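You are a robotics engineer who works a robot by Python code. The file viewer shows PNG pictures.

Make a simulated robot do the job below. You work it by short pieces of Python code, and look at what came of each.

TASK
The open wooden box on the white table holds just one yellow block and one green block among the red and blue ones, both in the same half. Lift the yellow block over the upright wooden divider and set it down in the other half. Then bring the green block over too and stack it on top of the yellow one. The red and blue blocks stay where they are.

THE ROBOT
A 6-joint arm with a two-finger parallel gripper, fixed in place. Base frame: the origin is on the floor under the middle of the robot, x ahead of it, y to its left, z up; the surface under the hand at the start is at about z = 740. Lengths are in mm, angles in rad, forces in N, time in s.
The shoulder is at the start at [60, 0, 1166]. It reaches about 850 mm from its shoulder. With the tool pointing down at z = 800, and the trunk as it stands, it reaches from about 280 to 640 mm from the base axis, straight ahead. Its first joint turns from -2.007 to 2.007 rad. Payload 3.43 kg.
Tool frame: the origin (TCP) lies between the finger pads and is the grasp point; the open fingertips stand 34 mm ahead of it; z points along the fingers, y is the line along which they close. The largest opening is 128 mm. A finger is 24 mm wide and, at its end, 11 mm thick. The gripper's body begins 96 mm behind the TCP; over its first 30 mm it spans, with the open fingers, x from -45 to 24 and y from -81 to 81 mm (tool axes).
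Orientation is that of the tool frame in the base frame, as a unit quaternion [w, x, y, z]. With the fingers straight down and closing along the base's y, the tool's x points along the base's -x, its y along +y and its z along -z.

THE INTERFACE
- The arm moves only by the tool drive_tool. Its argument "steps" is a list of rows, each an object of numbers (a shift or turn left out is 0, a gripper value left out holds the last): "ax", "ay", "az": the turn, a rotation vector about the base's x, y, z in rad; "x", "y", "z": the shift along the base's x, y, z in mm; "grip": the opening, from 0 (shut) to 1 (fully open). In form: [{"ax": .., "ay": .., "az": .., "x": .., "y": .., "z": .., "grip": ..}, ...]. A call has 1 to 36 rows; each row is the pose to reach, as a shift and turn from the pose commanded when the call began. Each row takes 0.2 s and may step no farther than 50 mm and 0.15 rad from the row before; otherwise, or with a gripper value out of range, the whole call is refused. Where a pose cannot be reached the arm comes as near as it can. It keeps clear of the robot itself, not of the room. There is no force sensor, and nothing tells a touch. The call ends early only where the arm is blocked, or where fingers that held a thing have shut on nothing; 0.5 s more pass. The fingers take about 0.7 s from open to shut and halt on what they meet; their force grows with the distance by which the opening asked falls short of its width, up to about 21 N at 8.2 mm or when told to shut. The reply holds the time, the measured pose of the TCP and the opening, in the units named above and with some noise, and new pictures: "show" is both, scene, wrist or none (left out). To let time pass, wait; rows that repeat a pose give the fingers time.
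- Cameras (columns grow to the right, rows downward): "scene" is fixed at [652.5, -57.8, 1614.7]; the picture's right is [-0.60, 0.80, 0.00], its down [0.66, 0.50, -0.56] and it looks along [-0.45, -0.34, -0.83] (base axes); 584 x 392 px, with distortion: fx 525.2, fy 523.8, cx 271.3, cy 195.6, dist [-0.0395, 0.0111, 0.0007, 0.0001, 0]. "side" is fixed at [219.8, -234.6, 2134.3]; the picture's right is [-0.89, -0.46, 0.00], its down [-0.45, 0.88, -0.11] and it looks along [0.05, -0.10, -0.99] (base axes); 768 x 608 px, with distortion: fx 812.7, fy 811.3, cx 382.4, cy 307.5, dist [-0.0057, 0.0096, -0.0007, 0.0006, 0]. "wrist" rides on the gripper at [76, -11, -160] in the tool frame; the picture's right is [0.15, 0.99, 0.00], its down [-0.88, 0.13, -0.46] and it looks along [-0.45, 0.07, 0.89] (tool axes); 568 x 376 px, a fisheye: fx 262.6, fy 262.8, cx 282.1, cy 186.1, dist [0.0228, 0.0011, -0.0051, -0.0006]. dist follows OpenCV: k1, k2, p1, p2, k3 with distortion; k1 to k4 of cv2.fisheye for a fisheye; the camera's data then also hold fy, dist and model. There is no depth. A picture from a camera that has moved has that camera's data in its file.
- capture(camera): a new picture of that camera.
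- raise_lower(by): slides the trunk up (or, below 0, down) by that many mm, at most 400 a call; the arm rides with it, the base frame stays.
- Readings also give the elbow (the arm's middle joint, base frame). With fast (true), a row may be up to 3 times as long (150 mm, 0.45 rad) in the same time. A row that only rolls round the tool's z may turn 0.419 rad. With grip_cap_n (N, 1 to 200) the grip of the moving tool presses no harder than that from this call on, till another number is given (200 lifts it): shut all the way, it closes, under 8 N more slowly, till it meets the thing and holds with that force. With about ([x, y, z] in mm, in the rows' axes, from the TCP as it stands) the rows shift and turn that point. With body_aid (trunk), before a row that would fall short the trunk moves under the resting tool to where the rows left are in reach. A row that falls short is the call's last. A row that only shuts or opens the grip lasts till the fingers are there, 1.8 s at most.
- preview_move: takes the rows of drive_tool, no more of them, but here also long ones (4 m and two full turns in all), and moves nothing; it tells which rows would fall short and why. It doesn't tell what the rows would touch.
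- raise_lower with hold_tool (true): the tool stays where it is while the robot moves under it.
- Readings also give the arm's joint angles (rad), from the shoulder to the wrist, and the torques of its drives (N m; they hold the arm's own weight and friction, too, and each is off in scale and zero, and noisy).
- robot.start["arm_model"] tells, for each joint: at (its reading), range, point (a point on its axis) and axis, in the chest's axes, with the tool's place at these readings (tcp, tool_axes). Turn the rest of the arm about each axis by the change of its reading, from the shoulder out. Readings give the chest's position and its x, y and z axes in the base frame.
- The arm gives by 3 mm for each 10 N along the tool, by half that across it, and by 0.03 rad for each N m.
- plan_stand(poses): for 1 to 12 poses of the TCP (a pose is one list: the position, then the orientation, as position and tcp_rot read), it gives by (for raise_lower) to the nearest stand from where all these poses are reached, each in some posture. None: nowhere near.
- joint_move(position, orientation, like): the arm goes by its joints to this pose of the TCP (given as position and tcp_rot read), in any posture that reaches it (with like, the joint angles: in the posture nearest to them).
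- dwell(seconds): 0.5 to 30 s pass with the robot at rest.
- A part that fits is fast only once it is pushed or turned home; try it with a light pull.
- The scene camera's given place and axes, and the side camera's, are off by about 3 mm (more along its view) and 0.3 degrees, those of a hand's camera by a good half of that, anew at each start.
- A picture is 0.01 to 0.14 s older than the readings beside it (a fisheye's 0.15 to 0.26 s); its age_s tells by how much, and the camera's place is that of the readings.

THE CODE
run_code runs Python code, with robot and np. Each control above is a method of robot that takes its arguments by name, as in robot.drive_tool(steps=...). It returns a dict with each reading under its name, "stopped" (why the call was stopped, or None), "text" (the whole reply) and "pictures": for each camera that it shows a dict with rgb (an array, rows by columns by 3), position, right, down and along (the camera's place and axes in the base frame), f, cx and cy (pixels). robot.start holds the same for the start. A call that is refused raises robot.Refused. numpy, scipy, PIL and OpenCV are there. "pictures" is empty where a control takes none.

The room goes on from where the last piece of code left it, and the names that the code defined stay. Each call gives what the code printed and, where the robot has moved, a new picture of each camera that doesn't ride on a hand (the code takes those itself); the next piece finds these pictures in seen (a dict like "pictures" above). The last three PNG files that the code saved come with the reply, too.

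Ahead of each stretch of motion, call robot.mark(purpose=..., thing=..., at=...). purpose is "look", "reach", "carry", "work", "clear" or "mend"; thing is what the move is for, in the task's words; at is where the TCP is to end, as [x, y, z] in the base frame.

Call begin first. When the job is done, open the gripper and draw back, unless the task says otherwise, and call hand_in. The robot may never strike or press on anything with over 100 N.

Request:
begin()

```text
The code runs in /workdir/runs/start0.
t: 0.0
position: [103.6, -416.2, 1049.7]
tcp_rot: [-0.001, 0.0, 1.0, 0.0]
width: 128.1
joint angles: [1.466, 0.377, 0.0, 1.74, 0.0, 1.023, -1.466]
joint torques: [-0.41, -11.41, -0.06, -6.17, -0.03, -0.03, 0.08]
elbow: [75.1, -139.9, 1429.3]
trunk travel left (down, up): [-846.0, 144.0]
chest position: [-0.9, 0.0, 1166.2]
chest axes: [[1.0, 0.0004, 0.0], [-0.0004, 1.0, 0.0], [0.0, 0.0, 1.0]]
at 0 s; pictures: scene, side
```

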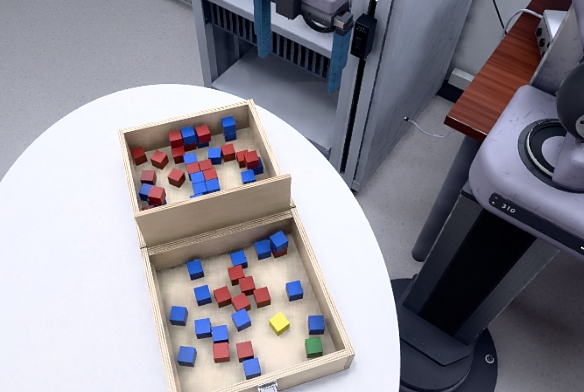

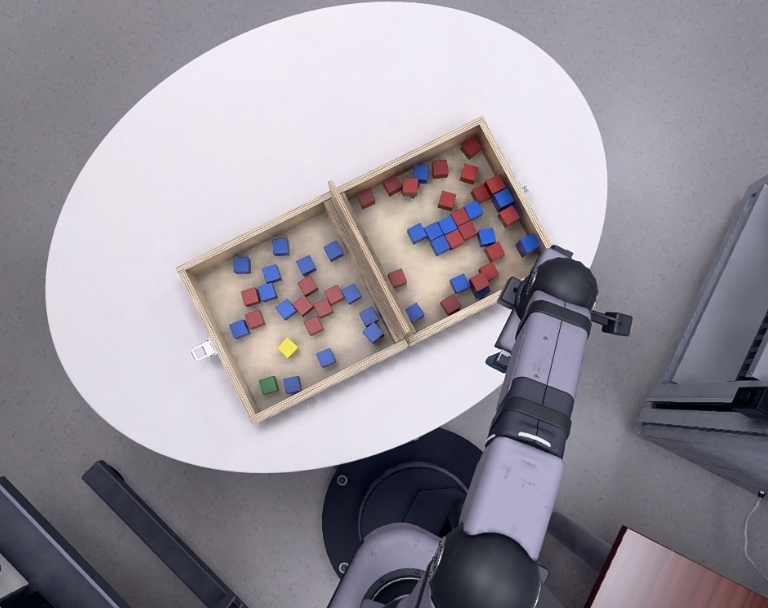

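```python
import cv2
from PIL import Image
print(robot.start.keys())
for k,v in robot.start.items():
    if k not in('pictures',): print(k, v)
for c,p in robot.start['pictures'].items():
    print(c,{k:v for k,v in p.items() if k!='rgb'})
w=robot.capture(camera='wrist')
print(w['text'])
pw=w['pictures']['wrist']
print({k:v for k,v in pw.items() if k!='rgb'})
Image.fromarray(pw['rgb']).resize((1136,752),Image.LANCZOS).save('w.png')
P=robot.start['pictures']
Image.fromarray(P['side']['rgb']).crop((160,100,580,440)).resize((1260,1020),Image.LANCZOS).save('side.png')
Image.fromarray(P['scene']['rgb']).crop((100,80,380,392)).resize((980,1092),Image.LANCZOS).save('scene.png')
```

```text
dict_keys(['stopped', 'text', 't', 'position', 'tcp_rot', 'width', 'joint angles', 'joint torques', 'elbow', 'trunk travel left (down, up)', 'chest position', 'chest axes', 'pictures', 'arm_model'])
stopped None
text t: 0.0
position: [103.6, -416.2, 1049.7]
tcp_rot: [-0.001, 0.0, 1.0, 0.0]
width: 128.1
joint angles: [1.466, 0.377, 0.0, 1.74, 0.0, 1.023, -1.466]
joint torques: [-0.41, -11.41, -0.06, -6.17, -0.03, -0.03, 0.08]
elbow: [75.1, -139.9, 1429.3]
trunk travel left (down, up): [-846.0, 144.0]
chest position: [-0.9, 0.0, 1166.2]
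chest axes: [[1.0, 0.0004, 0.0], [-0.0004, 1.0, 0.0], [0.0, 0.0, 1.0]]
t 0.0
position [103.6, -416.2, 1049.7]
tcp_rot [-0.001, 0.0, 1.0, 0.0]
width 128.1
joint angles [1.466, 0.377, 0.0, 1.74, 0.0, 1.023, -1.466]
joint torques [-0.41, -11.41, -0.06, -6.17, -0.03, -0.03, 0.08]
elbow [75.1, -139.9, 1429.3]
trunk travel left (down, up) [-846.0, 144.0]
chest position [-0.9, 0.0, 1166.2]
chest axes [[1.0, 0.0004, 0.0], [-0.0004, 1.0, 0.0], [0.0, 0.0, 1.0]]
arm_model {'at': [1.46573, 0.37769, 0.0, 1.74062, -0.00017, 1.02329, -1.46608], 'range': [[-1.95477, 1.95477], [-0.31416, 2.70526], [0.0, 0.0], [0.03491, 2.56563], [-2.86234, 2.86234], [-2.00713, 2.00713], [-3.00197, 3.00197]], 'point': [[60.0, 0.0, -100.0], [60.0, 0.0, 0.0], [63.4, -32.7, 82.8], [74.9, -141.3, 263.2], [85.5, -241.7, 242.6], [103.9, -416.7, 135.3], [103.9, -416.7, 65.3]], 'axis': [[0.0, 0.0, -1.0], [0.9945, 0.1048, 0.0], [0.0, 0.0, 0.0], [0.9945, 0.1048, 0.0], [0.0895, -0.8491, -0.5206], [0.9945, 0.1049, -0.0001], [-0.0001, 0.0, -1.0]], 'slides': [False, False, False, False, False, False, False], 'tcp': [103.9, -416.7, -115.7], 'tool_axes': [[-1.0, -0.0004, 0.0001], [-0.0004, 1.0, 0.0], [-0.0001, 0.0, -1.0]]}
scene {'position': array([ 652.5,  -57.8, 1614.7]), 'right': array([-0.6032,  0.7976,  0.    ]), 'down': array([ 0.6605,  0.4995, -0.5606]), 'along': array([-0.4472, -0.3382, -0.8281]), 'f': 525.2, 'cx': 271.3, 'cy': 195.6, 'fy': 523.8, 'dist': array([-0.0395,  0.0111,  0.0007,  0.0001,  0.    ]), 'model': 'radial', 'age_s': 0.126}
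wrist {'position': array([  28.7, -428.7, 1209.2]), 'right': array([-1.482e-01,  9.889e-01, -3.000e-04]), 'down': array([0.8804, 0.1321, 0.4554]), 'along': array([ 0.4505,  0.0672, -0.8903]), 'f': 262.6, 'cx': 282.1, 'cy': 186.1, 'fy': 262.8, 'dist': array([ 0.0228,  0.0011, -0.0051, -0.0006]), 'model': 'fisheye', 'age_s': 0.219}
side {'position': array([ 219.8, -234.6, 2134.3]), 'right': array([-0.8892, -0.4574,  0.    ]), 'down': array([-0.4546,  0.8838, -0.1105]), 'along': array([ 0.0505, -0.0982, -0.9939]), 'f': 812.7, 'cx': 382.4, 'cy': 307.5, 'fy': 811.3, 'dist': array([-0.0057,  0.0096, -0.0007,  0.0006,  0.    ]), 'model': 'radial', 'age_s': 0.112}
taken
{'position': array([  28.7, -428.7, 1209.2]), 'right': array([-1.482e-01,  9.889e-01, -3.000e-04]), 'down': array([0.8804, 0.1321, 0.4554]), 'along': array([ 0.4505,  0.0672, -0.8903]), 'f': 262.6, 'cx': 282.1, 'cy': 186.1, 'fy': 262.8, 'dist': array([ 0.0228,  0.0011, -0.0051, -0.0006]), 'model': 'fisheye', 'age_s': 0.219}
at 0 s; pictures: w.png, side.png, scene.png
```

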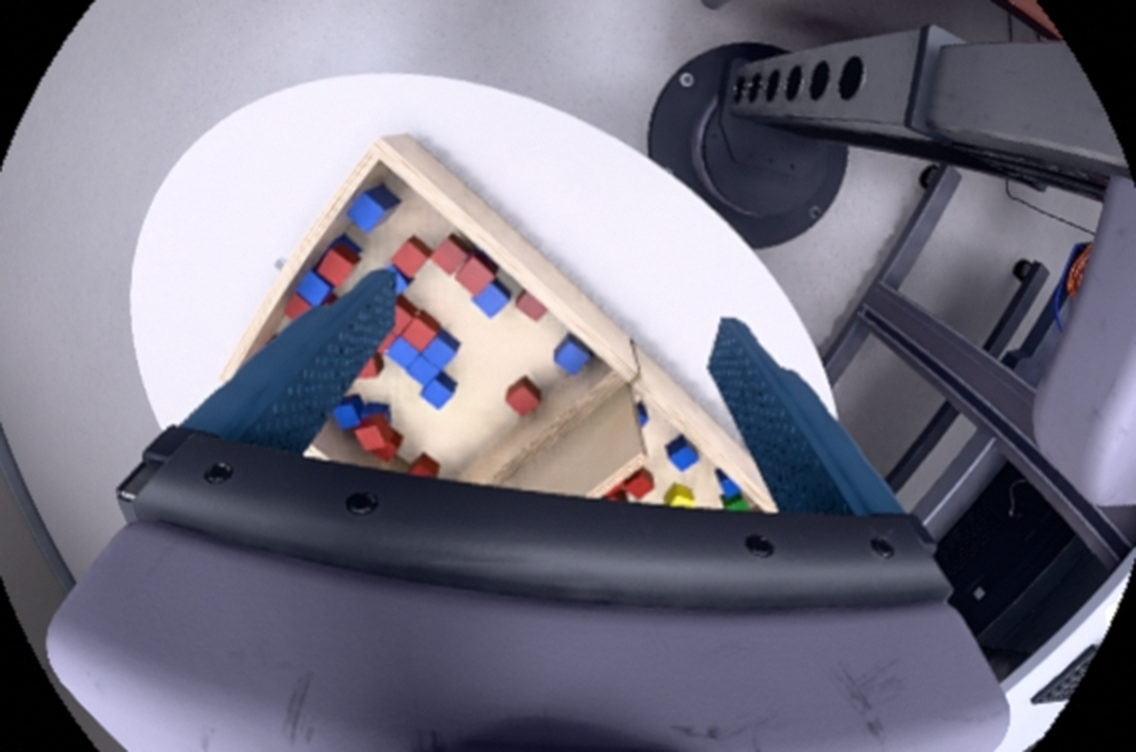

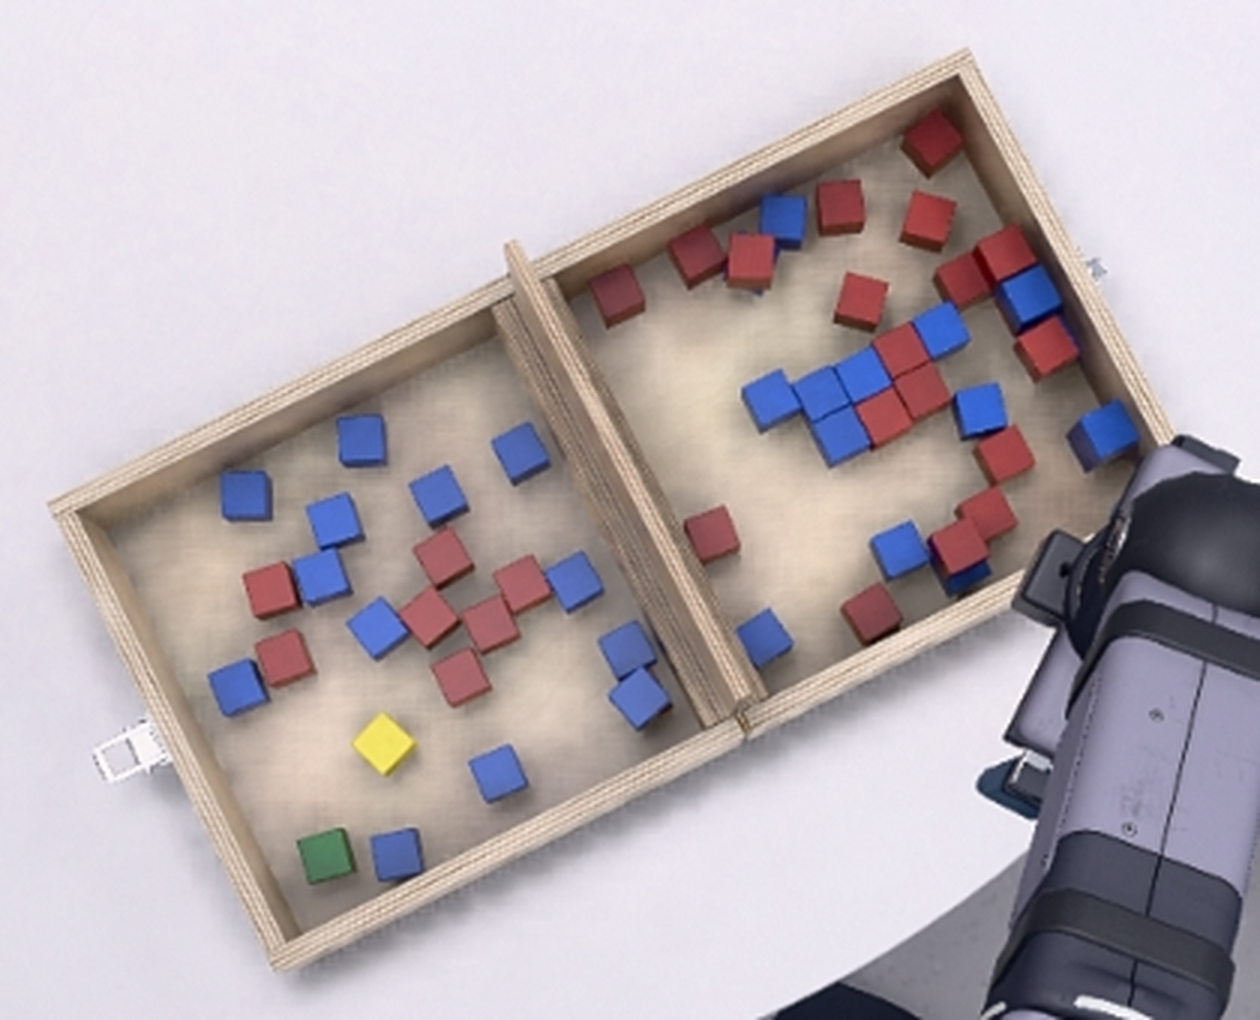

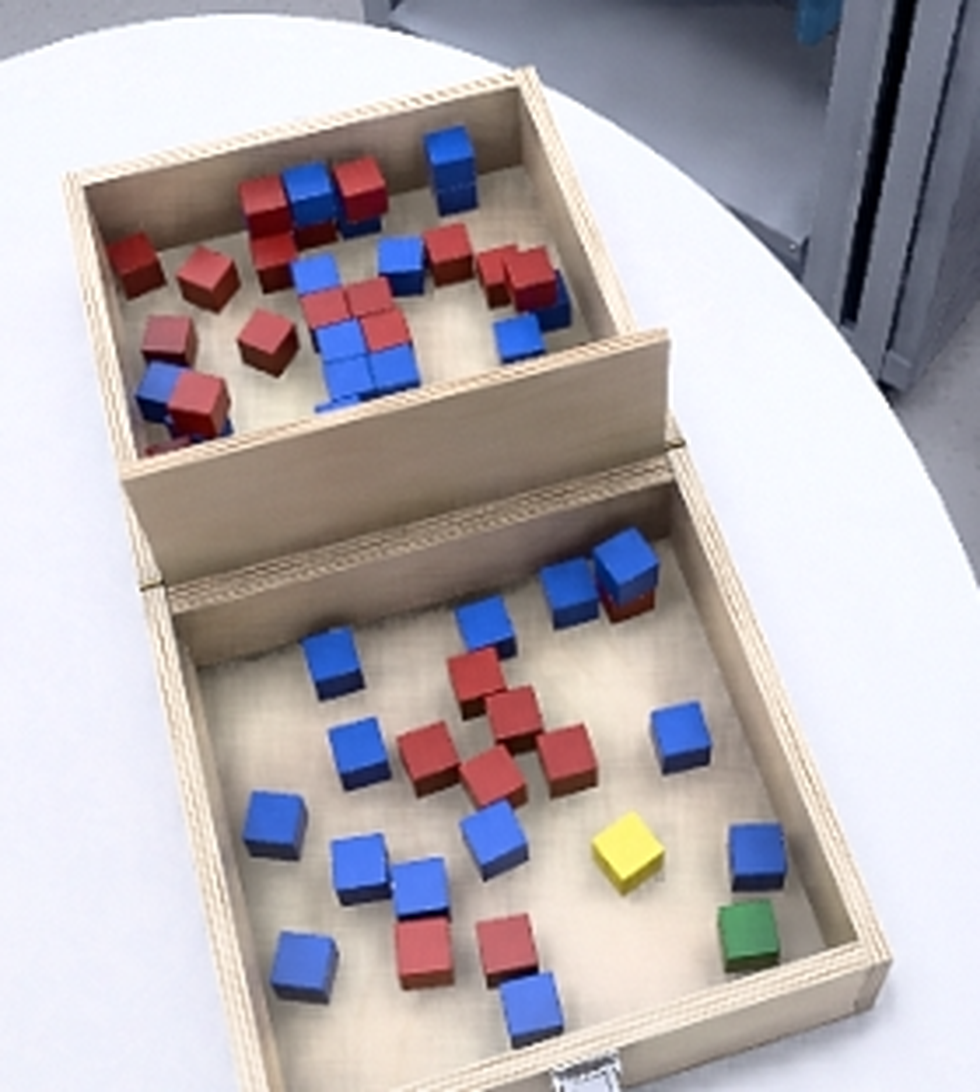

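```python
def avg(cam,n=8):
    ps=[robot.capture(camera=cam)['pictures'][cam] for i in range(n)]
    p=dict(ps[-1]); p['rgb']=np.clip(np.mean([q['rgb'].astype(float) for q in ps],0),0,255).astype(np.uint8)
    return p
def K(p): return np.array([[p['f'],0,p['cx']],[0,p['fy'],p['cy']],[0,0,1.]])
def Rm(p): return np.array([p['right'],p['down'],p['along']],float)
def ray(p,uv):
    a=np.array(uv,float).reshape(-1,1,2)
    if p['model']=='fisheye': n=cv2.fisheye.undistortPoints(a,K(p),np.array(p['dist'],float))
    else: n=cv2.undistortPoints(a,K(p),np.array(p['dist'],float))
    n=n.reshape(-1,2); d=np.c_[n,np.ones(len(n))]@Rm(p)
    return d/np.linalg.norm(d,axis=1,keepdims=True)
def proj(p,X):
    X=np.array(X,float).reshape(-1,3); c=((X-p['position'])@Rm(p).T).reshape(-1,1,3)
    if p['model']=='fisheye': u,_=cv2.fisheye.projectPoints(c,np.zeros(3),np.zeros(3),K(p),np.array(p['dist'],float))
    else: u,_=cv2.projectPoints(c,np.zeros(3),np.zeros(3),K(p),np.array(p['dist'],float))
    return u.reshape(-1,2)
def onz(p,uv,z):
    d=ray(p,uv); return p['position']+d*((z-p['position'][2])/d[:,2:3])
def tri(obs):
    A=np.zeros((3,3));b=np.zeros(3)
    for p,uv in obs:
        d=ray(p,uv)[0];M=np.eye(3)-np.outer(d,d);A+=M;b+=M@p['position']
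    X=np.linalg.solve(A,b)
    return X,[np.round(proj(p,X)[0]-uv,1) for p,uv in obs]
def crop(p,box,s,name,grid=10):
    from PIL import ImageDraw
    x0,y0,x1,y1=box
    im=Image.fromarray(p['rgb']).crop(box).resize(((x1-x0)*s,(y1-y0)*s),Image.BICUBIC)
    d=ImageDraw.Draw(im)
    if grid:
        for x in range(-(-x0//grid)*grid,x1,grid):
            X=(x-x0+.5)*s; d.line([X,0,X,8],fill=(255,0,255)); d.text((X+2,8),str(x),fill=(255,0,255))
        for y in range(-(-y0//grid)*grid,y1,grid):
            Y=(y-y0+.5)*s; d.line([0,Y,8,Y],fill=(255,0,255)); d.text((10,Y-4),str(y),fill=(255,0,255))
    if name: im.save(name)
    return im
S0=avg('side');C0=avg('scene');W0=avg('wrist')
crop(S0,(230,325,330,430),10,'a.png')
crop(C0,(260,295,360,392),10,'b.png')
def s3(u,v): return np.array([160+u/3-.5,100+v/3-.5])
def c3(u,v): return np.array([100+u/3.5-.5,80+v/3.5-.5])
for n,a,b in [('yellow',s3(384,743),c3(628,847)),('green',s3(326,855),c3(749,927)),('blue',s3(397,853),c3(757,849)),('corner near green outer',s3(277,968),c3(890,960)),('far corner',s3(967,48),c3(66,176)),('div top A',s3(512,241),c3(122,470)),('div top B',s3(746,706),c3(668,332))]:
    print(n,tri([(S0,a),(C0,b)]))
```

```text
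yellow (array([ 397.60019365, -235.91841319,  786.84143447]), [array([0. , 0.6]), array([-0.5, -0.2])])
green (array([ 396.53802249, -167.54999967,  792.8263606 ]), [array([0. , 0.2]), array([-0.1, -0.1])])
blue (array([ 362.7444078 , -186.15716458,  789.70778734]), [array([0. , 0.2]), array([-0.2, -0.1])])
corner near green outer (array([ 385.8087972 , -105.48011043,  836.54241351]), [array([0. , 0.1]), array([-0.1, -0.1])])
far corner (array([ 284.34726004, -723.61333028,  823.90823123]), [array([0.4, 2.1]), array([-1.7, -0.3])])
div top A (array([ 438.7625548 , -488.48633227,  929.70683435]), [array([0.5, 2.1]), array([-2.1, -0.3])])
div top B (array([ 229.19916648, -336.64325724,  928.60384911]), [array([-0. , -1.3]), array([1.2, 0.2])])
at 0 s; pictures: a.png, b.png
```

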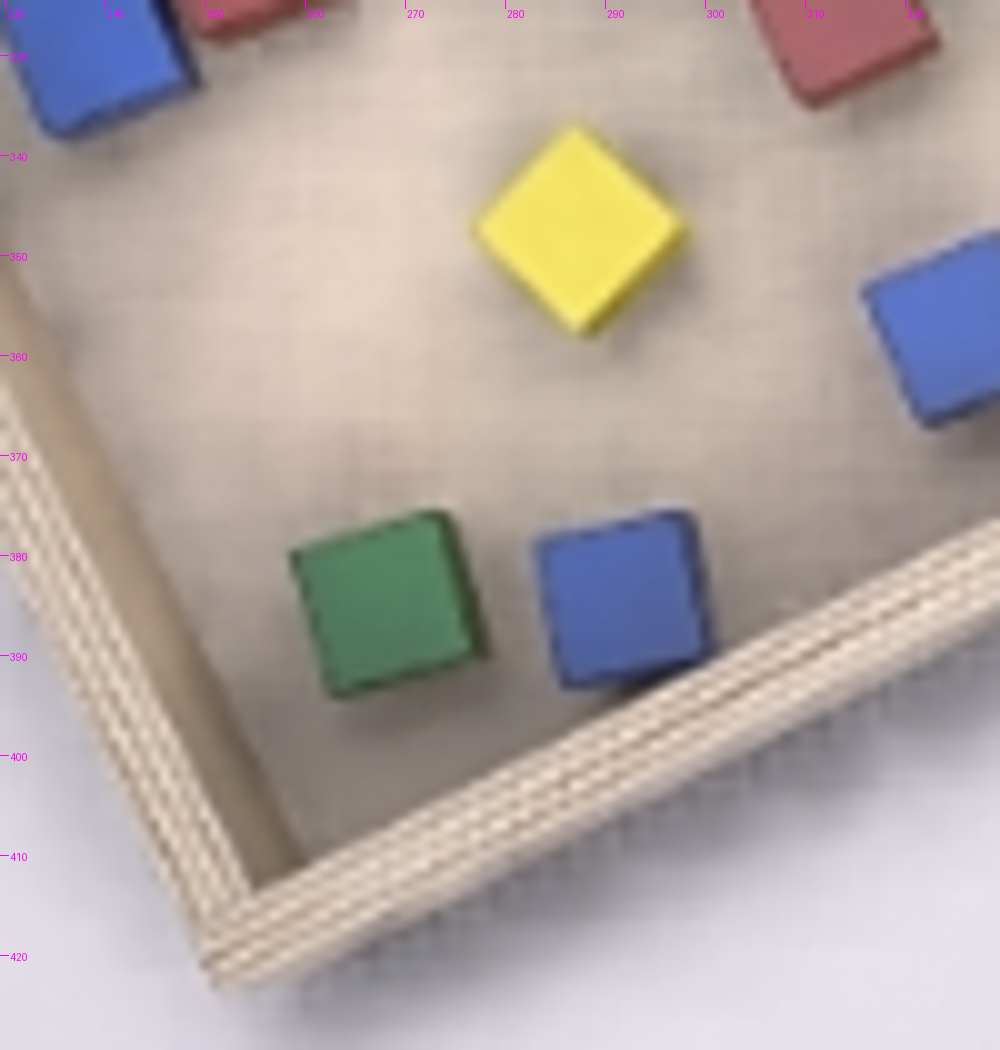

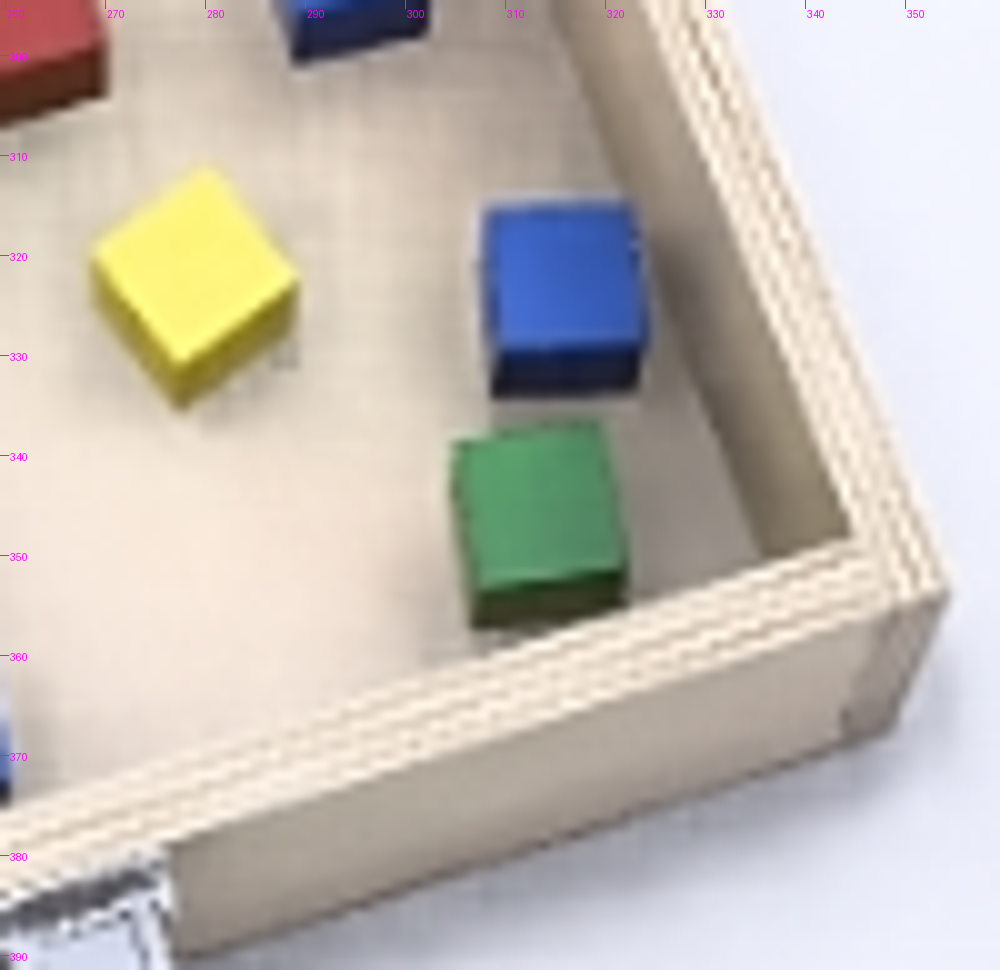

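```python
crop(W0,(100,55,400,265),5,'a.png',20)
crop(S0,(310,105,570,365),5,'b.png',20)
crop(C0,(105,85,315,275),6,'c.png',20)
```

```text
at 0 s; pictures: a.png, b.png, c.png
```

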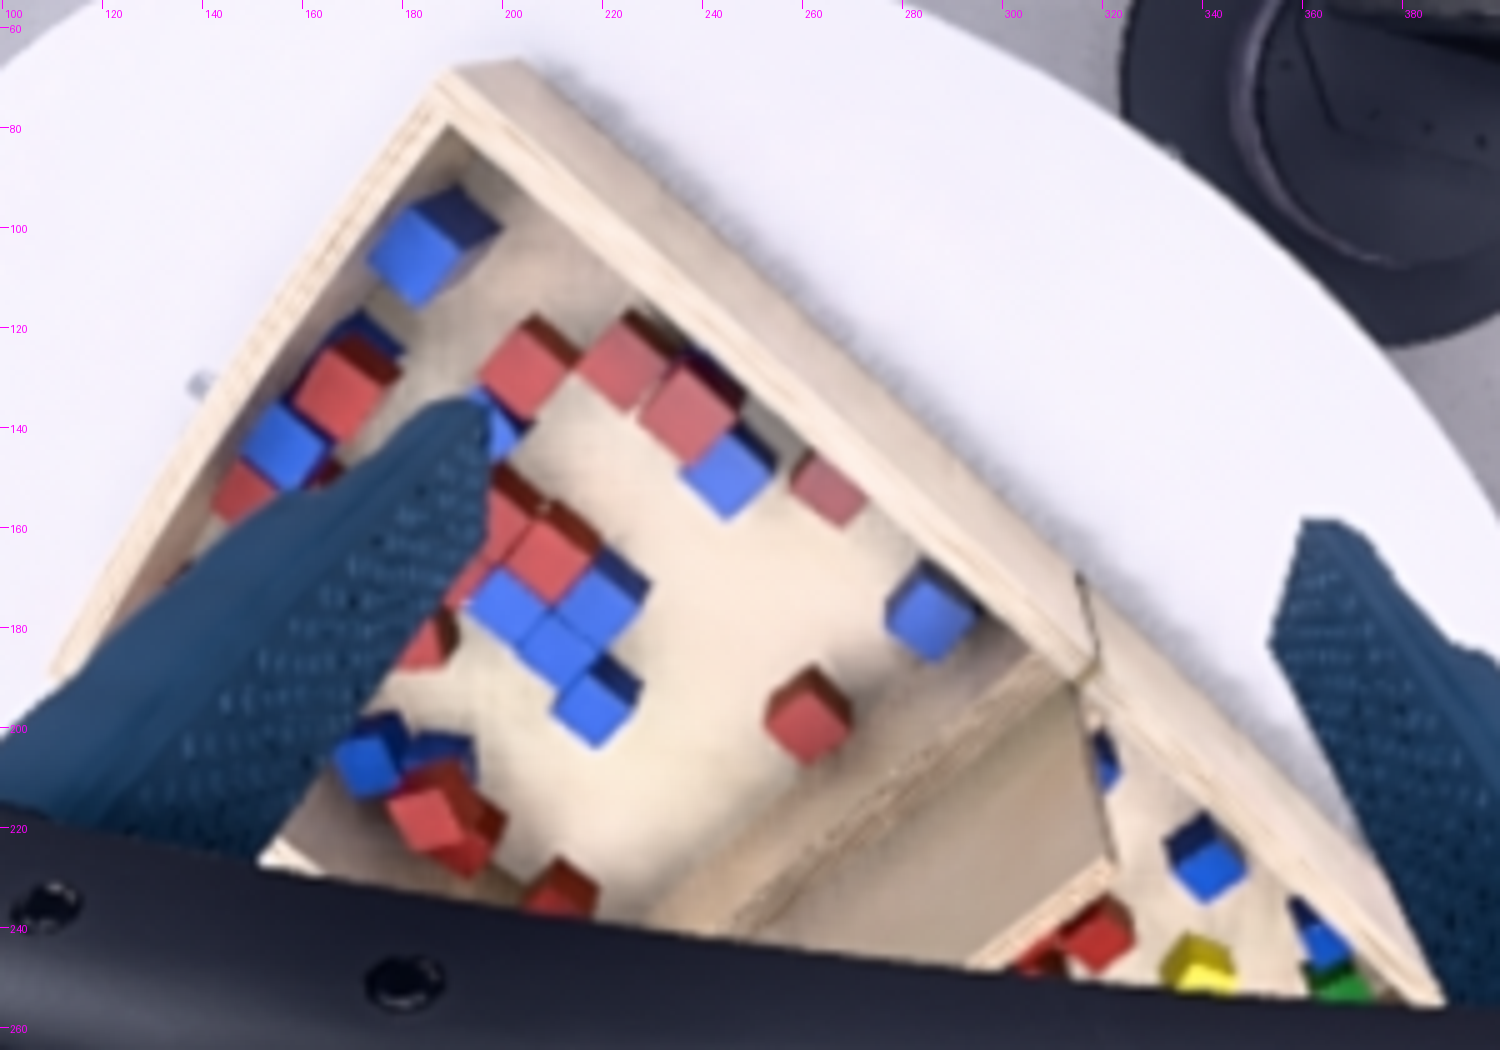

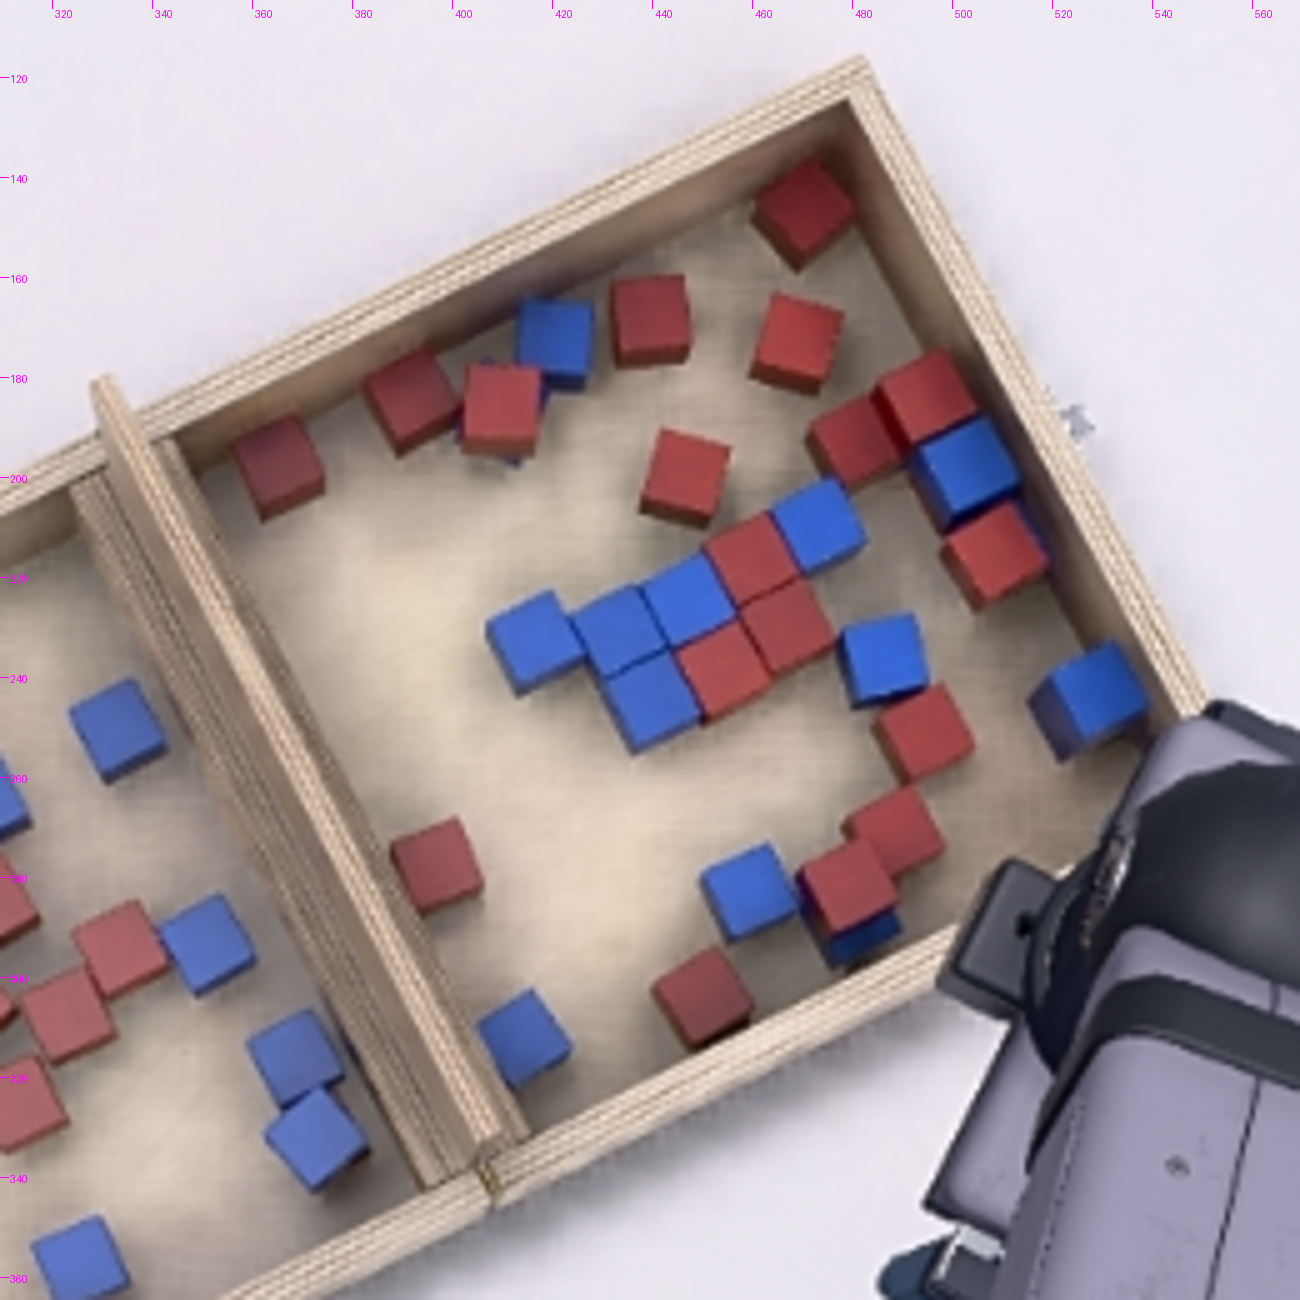

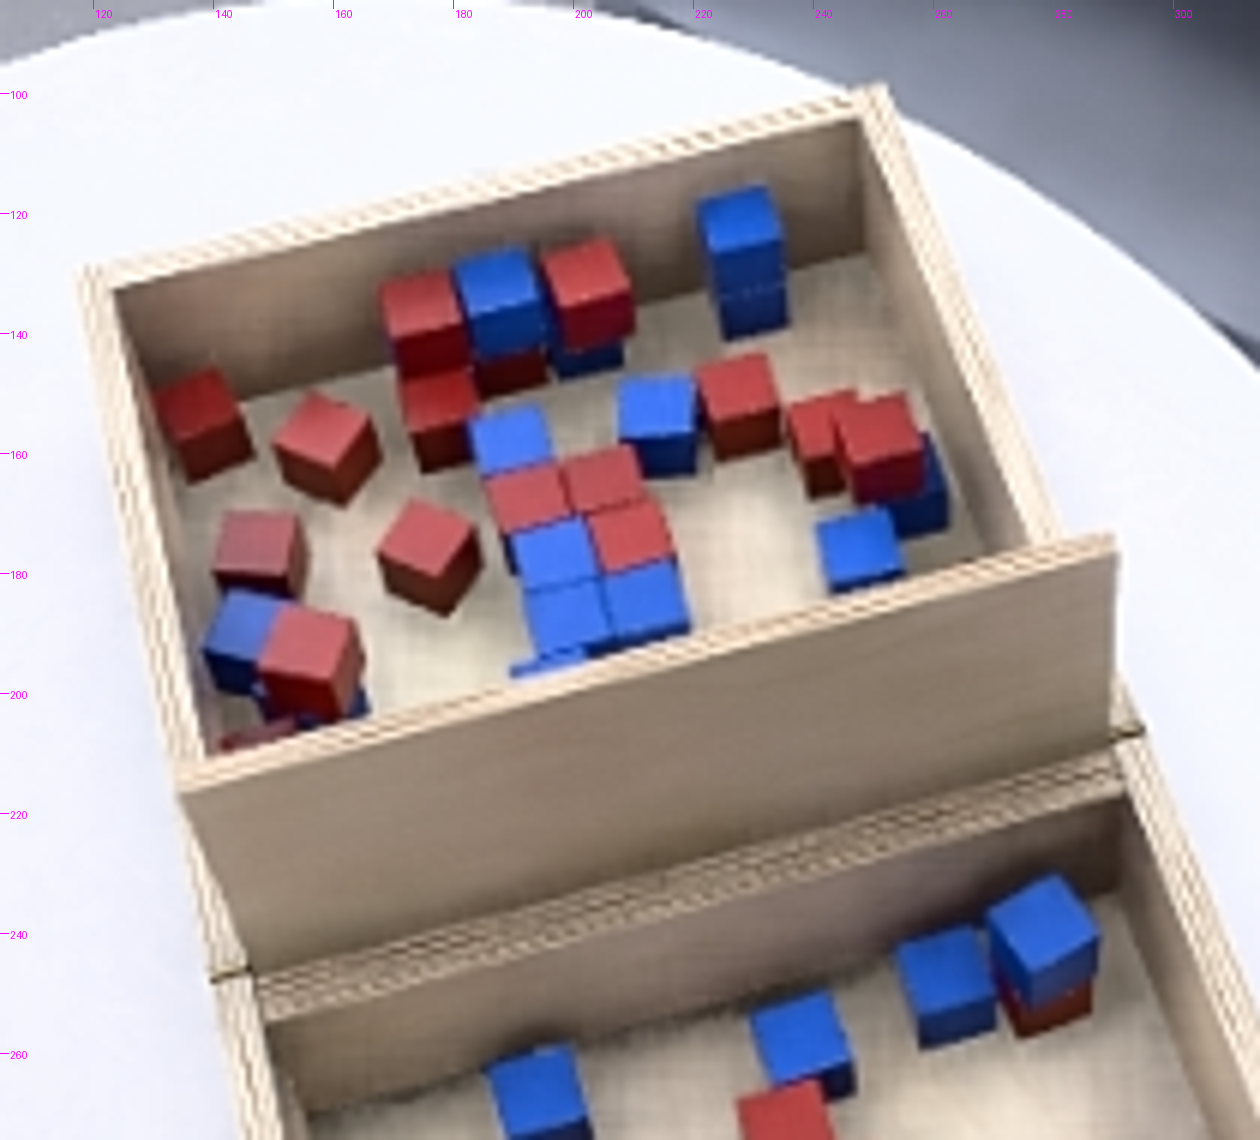

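```python
from scipy.optimize import least_squares
from scipy.spatial.transform import Rotation as Rot
def cc(x0,y0,s): return lambda u,v: np.array([x0+u/s-.5,y0+v/s-.5])
s5=cc(310,105,5);c6=cc(105,85,6);w5=cc(100,55,5);s10=cc(230,325,10);c10=cc(260,295,10)
# name, level, {cam:uv}
pts=[('b2',2,dict(S=s5(1099.5,688.5),C=c6(738.5,215.5),W=w5(414,258))),
('r2',2,dict(S=s5(998,547),C=c6(587,270),W=w5(338,397))),
('b2b',2,dict(S=s5(968,463),C=c6(497,280),W=w5(285,447))),
('r1',1,dict(S=s5(926,729),C=c6(735,384),W=w5(525,375))),
('b1',1,dict(S=s5(748,890),C=c6(859,543),W=w5(726,476))),
('r2b',2,dict(S=s5(848,884),C=c6(879,428),W=w5(686,415))),
('bc',1,dict(S=s5(652,698),C=c6(644,592),W=w5(598,610))),
('bd',1,dict(S=s5(621,631),C=c6(567,611),W=w5(555,649))),
('rc',1,dict(S=s5(724,667),C=c6(630,533),W=w5(550,561))),
('be',1,dict(S=s5(536,638),W=w5(595,709))),
('rd',1,dict(S=s5(437,863),W=w5(807,725))),
('bf',1,dict(S=s5(524,1037),W=w5(928,620))),
('k1','r',dict(C=c6(860,119),W=w5(447,124))),
('k2','r',dict(S=s5(848,99),C=c6(113,289))),
('k3','r',dict(S=s10(254,888),C=c10(851,535))),
('bg',1,dict(S=s5(80,1262),W=w5(1207,872),C=c3(680,727))),
('Y',1,dict(S=s10(577,228),C=c10(194,265))),
('G',1,dict(S=s10(381,603),C=c10(538,503))),
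('B',1,dict(S=s10(618,600),C=c10(564,274))),
('rx',1,dict(S=s5(687,469),C=c6(428,535))),
('ry',1,dict(S=s5(801,335),C=c6(326,429))),
('bh',1,dict(S=s5(116,725),C=c6(535,1081))),
('bi',1,dict(S=s5(207,943),C=c6(798,1028))),
('bj',2,dict(S=s5(314,1137),C=c6(1043,920))),
('bk',1,dict(S=s3(244,493),C=c3(303,958))),
('bl',1,dict(S=s3(360,437),C=c3(274,815))),
]
def adj(p,d):
    q=dict(p);R=Rot.from_rotvec(d[3:]).as_matrix()
    q['position']=p['position']+d[:3]
    for k in('right','down','along'): q[k]=R@p[k]
    return q
cams=dict(S=S0,C=C0,W=W0)
def unpack(x):
    cs={k:adj(cams[k],x[6*i:6*i+6]) for i,k in enumerate('SCW')}
    zt,zr=x[18:20]
    X=[np.r_[x[20+2*i:22+2*i],{1:zt,2:zt+25,'r':zr}[l]] for i,(n,l,o) in enumerate(pts)]
    return cs,X
def res(x):
    cs,X=unpack(x);r=[]
    for (n,l,o),P in zip(pts,X):
        for k,uv in o.items(): r+=list((proj(cs[k],P)[0]-uv)/.35)
    for i,k in enumerate('SCW'):
        f=.6 if k=='W' else 1
        r+=list((Rm(cams[k])@x[6*i:6*i+3])/(np.array([2,2,4])*f))+list(x[6*i+3:6*i+6]/(.0035*f))
    return np.array(r)
x0=np.r_[np.zeros(18),785,830,np.concatenate([onz(cams[list(o)[0]],list(o.values())[0],785)[0,:2] for n,l,o in pts])]
sol=least_squares(res,x0,x_scale='jac');cs,X=unpack(sol.x)
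cov=np.linalg.inv(sol.jac.T@sol.jac);sd=np.sqrt(np.diag(cov))
np.set_printoptions(precision=3,suppress=True,linewidth=150)
print(sol.cost,len(sol.fun),sol.x[:20],sd[18:24])
for (n,l,o),P in zip(pts,X): print(n,P.round(1),[(k,(proj(cs[k],P)[0]-uv).round(1)) for k,uv in o.items()])
zt,zr=sol.x[18:20]
for n,cn in dict(Y=[(577,122),(683,226),(578,335),(471,229)],G=[(289,551),(433,509),(472,655),(330,699)],B=[(531,539),(679,509),(706,660),(560,690)]).items():
    Q=onz(cs['S'],[s10(*c) for c in cn],zt);e=np.roll(Q,-1,0)-Q
    print(n,Q.mean(0),np.linalg.norm(e,axis=1),np.degrees(np.arctan2(e[:,1],e[:,0]))%90)
print('div',tri([(cs['S'],s5(99,378)),(cs['C'],c6(177,781))]),tri([(cs['S'],s5(490,1140)),(cs['C'],c6(1113,543)),(cs['W'],w5(1110,865))]))
```

```text
35.70928210958203 142 [ -0.464  -1.833  -5.361  -0.002   0.003   0.002   4.084   1.561   4.384  -0.002  -0.004  -0.003  -1.031   0.421   1.255  -0.001   0.001   0.001
 768.526 814.28 ] [2.887 2.951 1.536 1.712 1.565 1.777]
b2 [ 116.2 -581.8  793.5] [('S', array([-0.1, -0.1])), ('C', array([0.1, 0.2])), ('W', array([-0. , -0.2]))]
r2 [ 167.4 -608.9  793.5] [('S', array([-0. ,  0.2])), ('C', array([-0.4,  0. ])), ('W', array([ 0.1, -0.2]))]
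b2b [ 188.8 -630.5  793.5] [('S', array([0.2, 0.1])), ('C', array([-0., -0.])), ('W', array([-0. ,  0.2]))]
r1 [ 160.4 -548.3  768.5] [('S', array([-0.2,  0. ])), ('C', array([0.4, 0.1])), ('W', array([-0.4,  0. ]))]
b1 [ 188.9 -471.6  768.5] [('S', array([ 0.2, -0.1])), ('C', array([0.1, 0.1])), ('W', array([0.1, 0.1]))]
r2b [ 160.7 -484.4  793.5] [('S', array([ 0.3, -0.1])), ('C', array([ 0. , -0.2])), ('W', array([0.2, 0.4]))]
bc [ 247.9 -515.7  768.5] [('S', array([ 0. , -0.3])), ('C', array([0.1, 0.5])), ('W', array([-0. , -0.3]))]
bd [ 267.8 -531.6  768.5] [('S', array([ 0. , -0.3])), ('C', array([ 0.3, -0.1])), ('W', array([0.2, 0.1]))]
rc [ 231.1 -535.8  768.5] [('S', array([-0.2,  0.1])), ('C', array([ 0.3, -0. ])), ('W', array([-0.4,  0. ]))]
be [ 292.1 -515.4  768.5] [('S', array([0. , 0.1])), ('W', array([-0.1,  0.1]))]
rd [ 286.4 -431.2  768.5] [('S', array([0.2, 0.1])), ('W', array([0. , 0.2]))]
bf [ 233.9 -391.8  768.5] [('S', array([-0.2, -0. ])), ('W', array([-0. , -0.2]))]
k1 [  69.  -565.   814.3] [('C', array([-0.3, -0.3])), ('W', array([ 0.3, -0. ]))]
k2 [ 280.8 -717.5  814.3] [('S', array([-0.1, -0.1])), ('C', array([ 0.1, -0. ]))]
k3 [ 385.4 -123.   814.3] [('S', array([0.1, 0.2])), ('C', array([-0.3,  0.1]))]
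bg [ 331.6 -256.3  768.5] [('S', array([-0.2, -0.2])), ('W', array([ 0.3, -0.4])), ('C', array([-0.1, -0.1]))]
Y [ 396.1 -240.6  768.5] [('S', array([-0.4,  0. ])), ('C', array([ 0. , -0.4]))]
G [ 395.4 -170.6  768.5] [('S', array([-0.2, -0.1])), ('C', array([ 0.1, -0.2]))]
B [ 360.5 -189.3  768.5] [('S', array([-0.1, -0.1])), ('C', array([ 0.1, -0.1]))]
rx [ 272.9 -591.2  768.5] [('S', array([-0. ,  0.4])), ('C', array([-0.4, -0.2]))]
ry [ 259.7 -651.1  768.5] [('S', array([-0.3,  0.3])), ('C', array([-0.3, -0.5]))]
bh [ 404.7 -424.2  768.5] [('S', array([ 0.5, -0.3])), ('C', array([0.2, 0.7]))]
bi [ 343.  -372.3  768.5] [('S', array([ 0.4, -0.5])), ('C', array([0.5, 0.6]))]
bj [ 279.7 -328.   793.5] [('S', array([ 0.1, -0.2])), ('C', array([0.1, 0.2]))]
bk [ 531.9 -329.2  768.5] [('S', array([-0.2,  0.4])), ('C', array([-0.3, -0.3]))]
bl [ 488.4 -387.7  768.5] [('S', array([0.1, 0.5])), ('C', array([-0.5, -0. ]))]
Y [ 395.43  -240.868  768.526] [25.075 25.211 25.395 25.124] [73.117 73.816 72.924 73.089]
G [ 394.98  -170.463  768.526] [24.918 25.232 24.641 25.629] [43.654 43.064 44.581 43.698]
B [ 360.063 -189.268  768.526] [25.133 25.568 24.756 25.621] [38.815 38.088 38.943 38.933]
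div (array([ 439.212, -495.357,  917.314]), [array([0.1, 0.3]), array([-0.2, -0.1])]) (array([ 228.59 , -342.757,  919.069]), [array([-0.9, -0.7]), array([ 0.2, -0.5]), array([ 0.4, -0.7])])
at 0 s; pictures: none, as the robot has not moved
```

```python
from PIL import ImageDraw
def toolR(r):
    q=r['tcp_rot'];return Rot.from_quat([q[1],q[2],q[3],q[0]]).as_matrix()
def overlay(p,box,s,lines,name,grid=20):
    im=crop(p,box,s,None,grid);d=ImageDraw.Draw(im)
    for L,col in lines:
        uv=(proj(p,L)-np.array(box[:2])+.5)*s
        d.line([tuple(a) for a in uv],fill=col,width=1)
    im.save(name)
R0=toolR(robot.start);p0=np.array(robot.start['position'])
def fl(R,p,w):
    L=[]
    for sg in(1,-1):
        for z in (34,0,-32,-64,-96):
            a=np.array([[-12,sg*w/2,z],[12,sg*w/2,z],[12,sg*(w/2+11),z],[-12,sg*(w/2+11),z],[-12,sg*w/2,z]])
            L.append((a@R.T+p,(255,255,0)))
    return L
overlay(cs['C'],(235,0,395,90),9,fl(R0,p0,128),'a.png')
overlay(W0,(50,110,500,290),3,fl(R0,p0,128),'b.png')
overlay(cs['S'],(470,230,650,400),7,fl(R0,p0,128),'c.png')
```

```text
at 0 s; pictures: a.png, b.png, c.png
```

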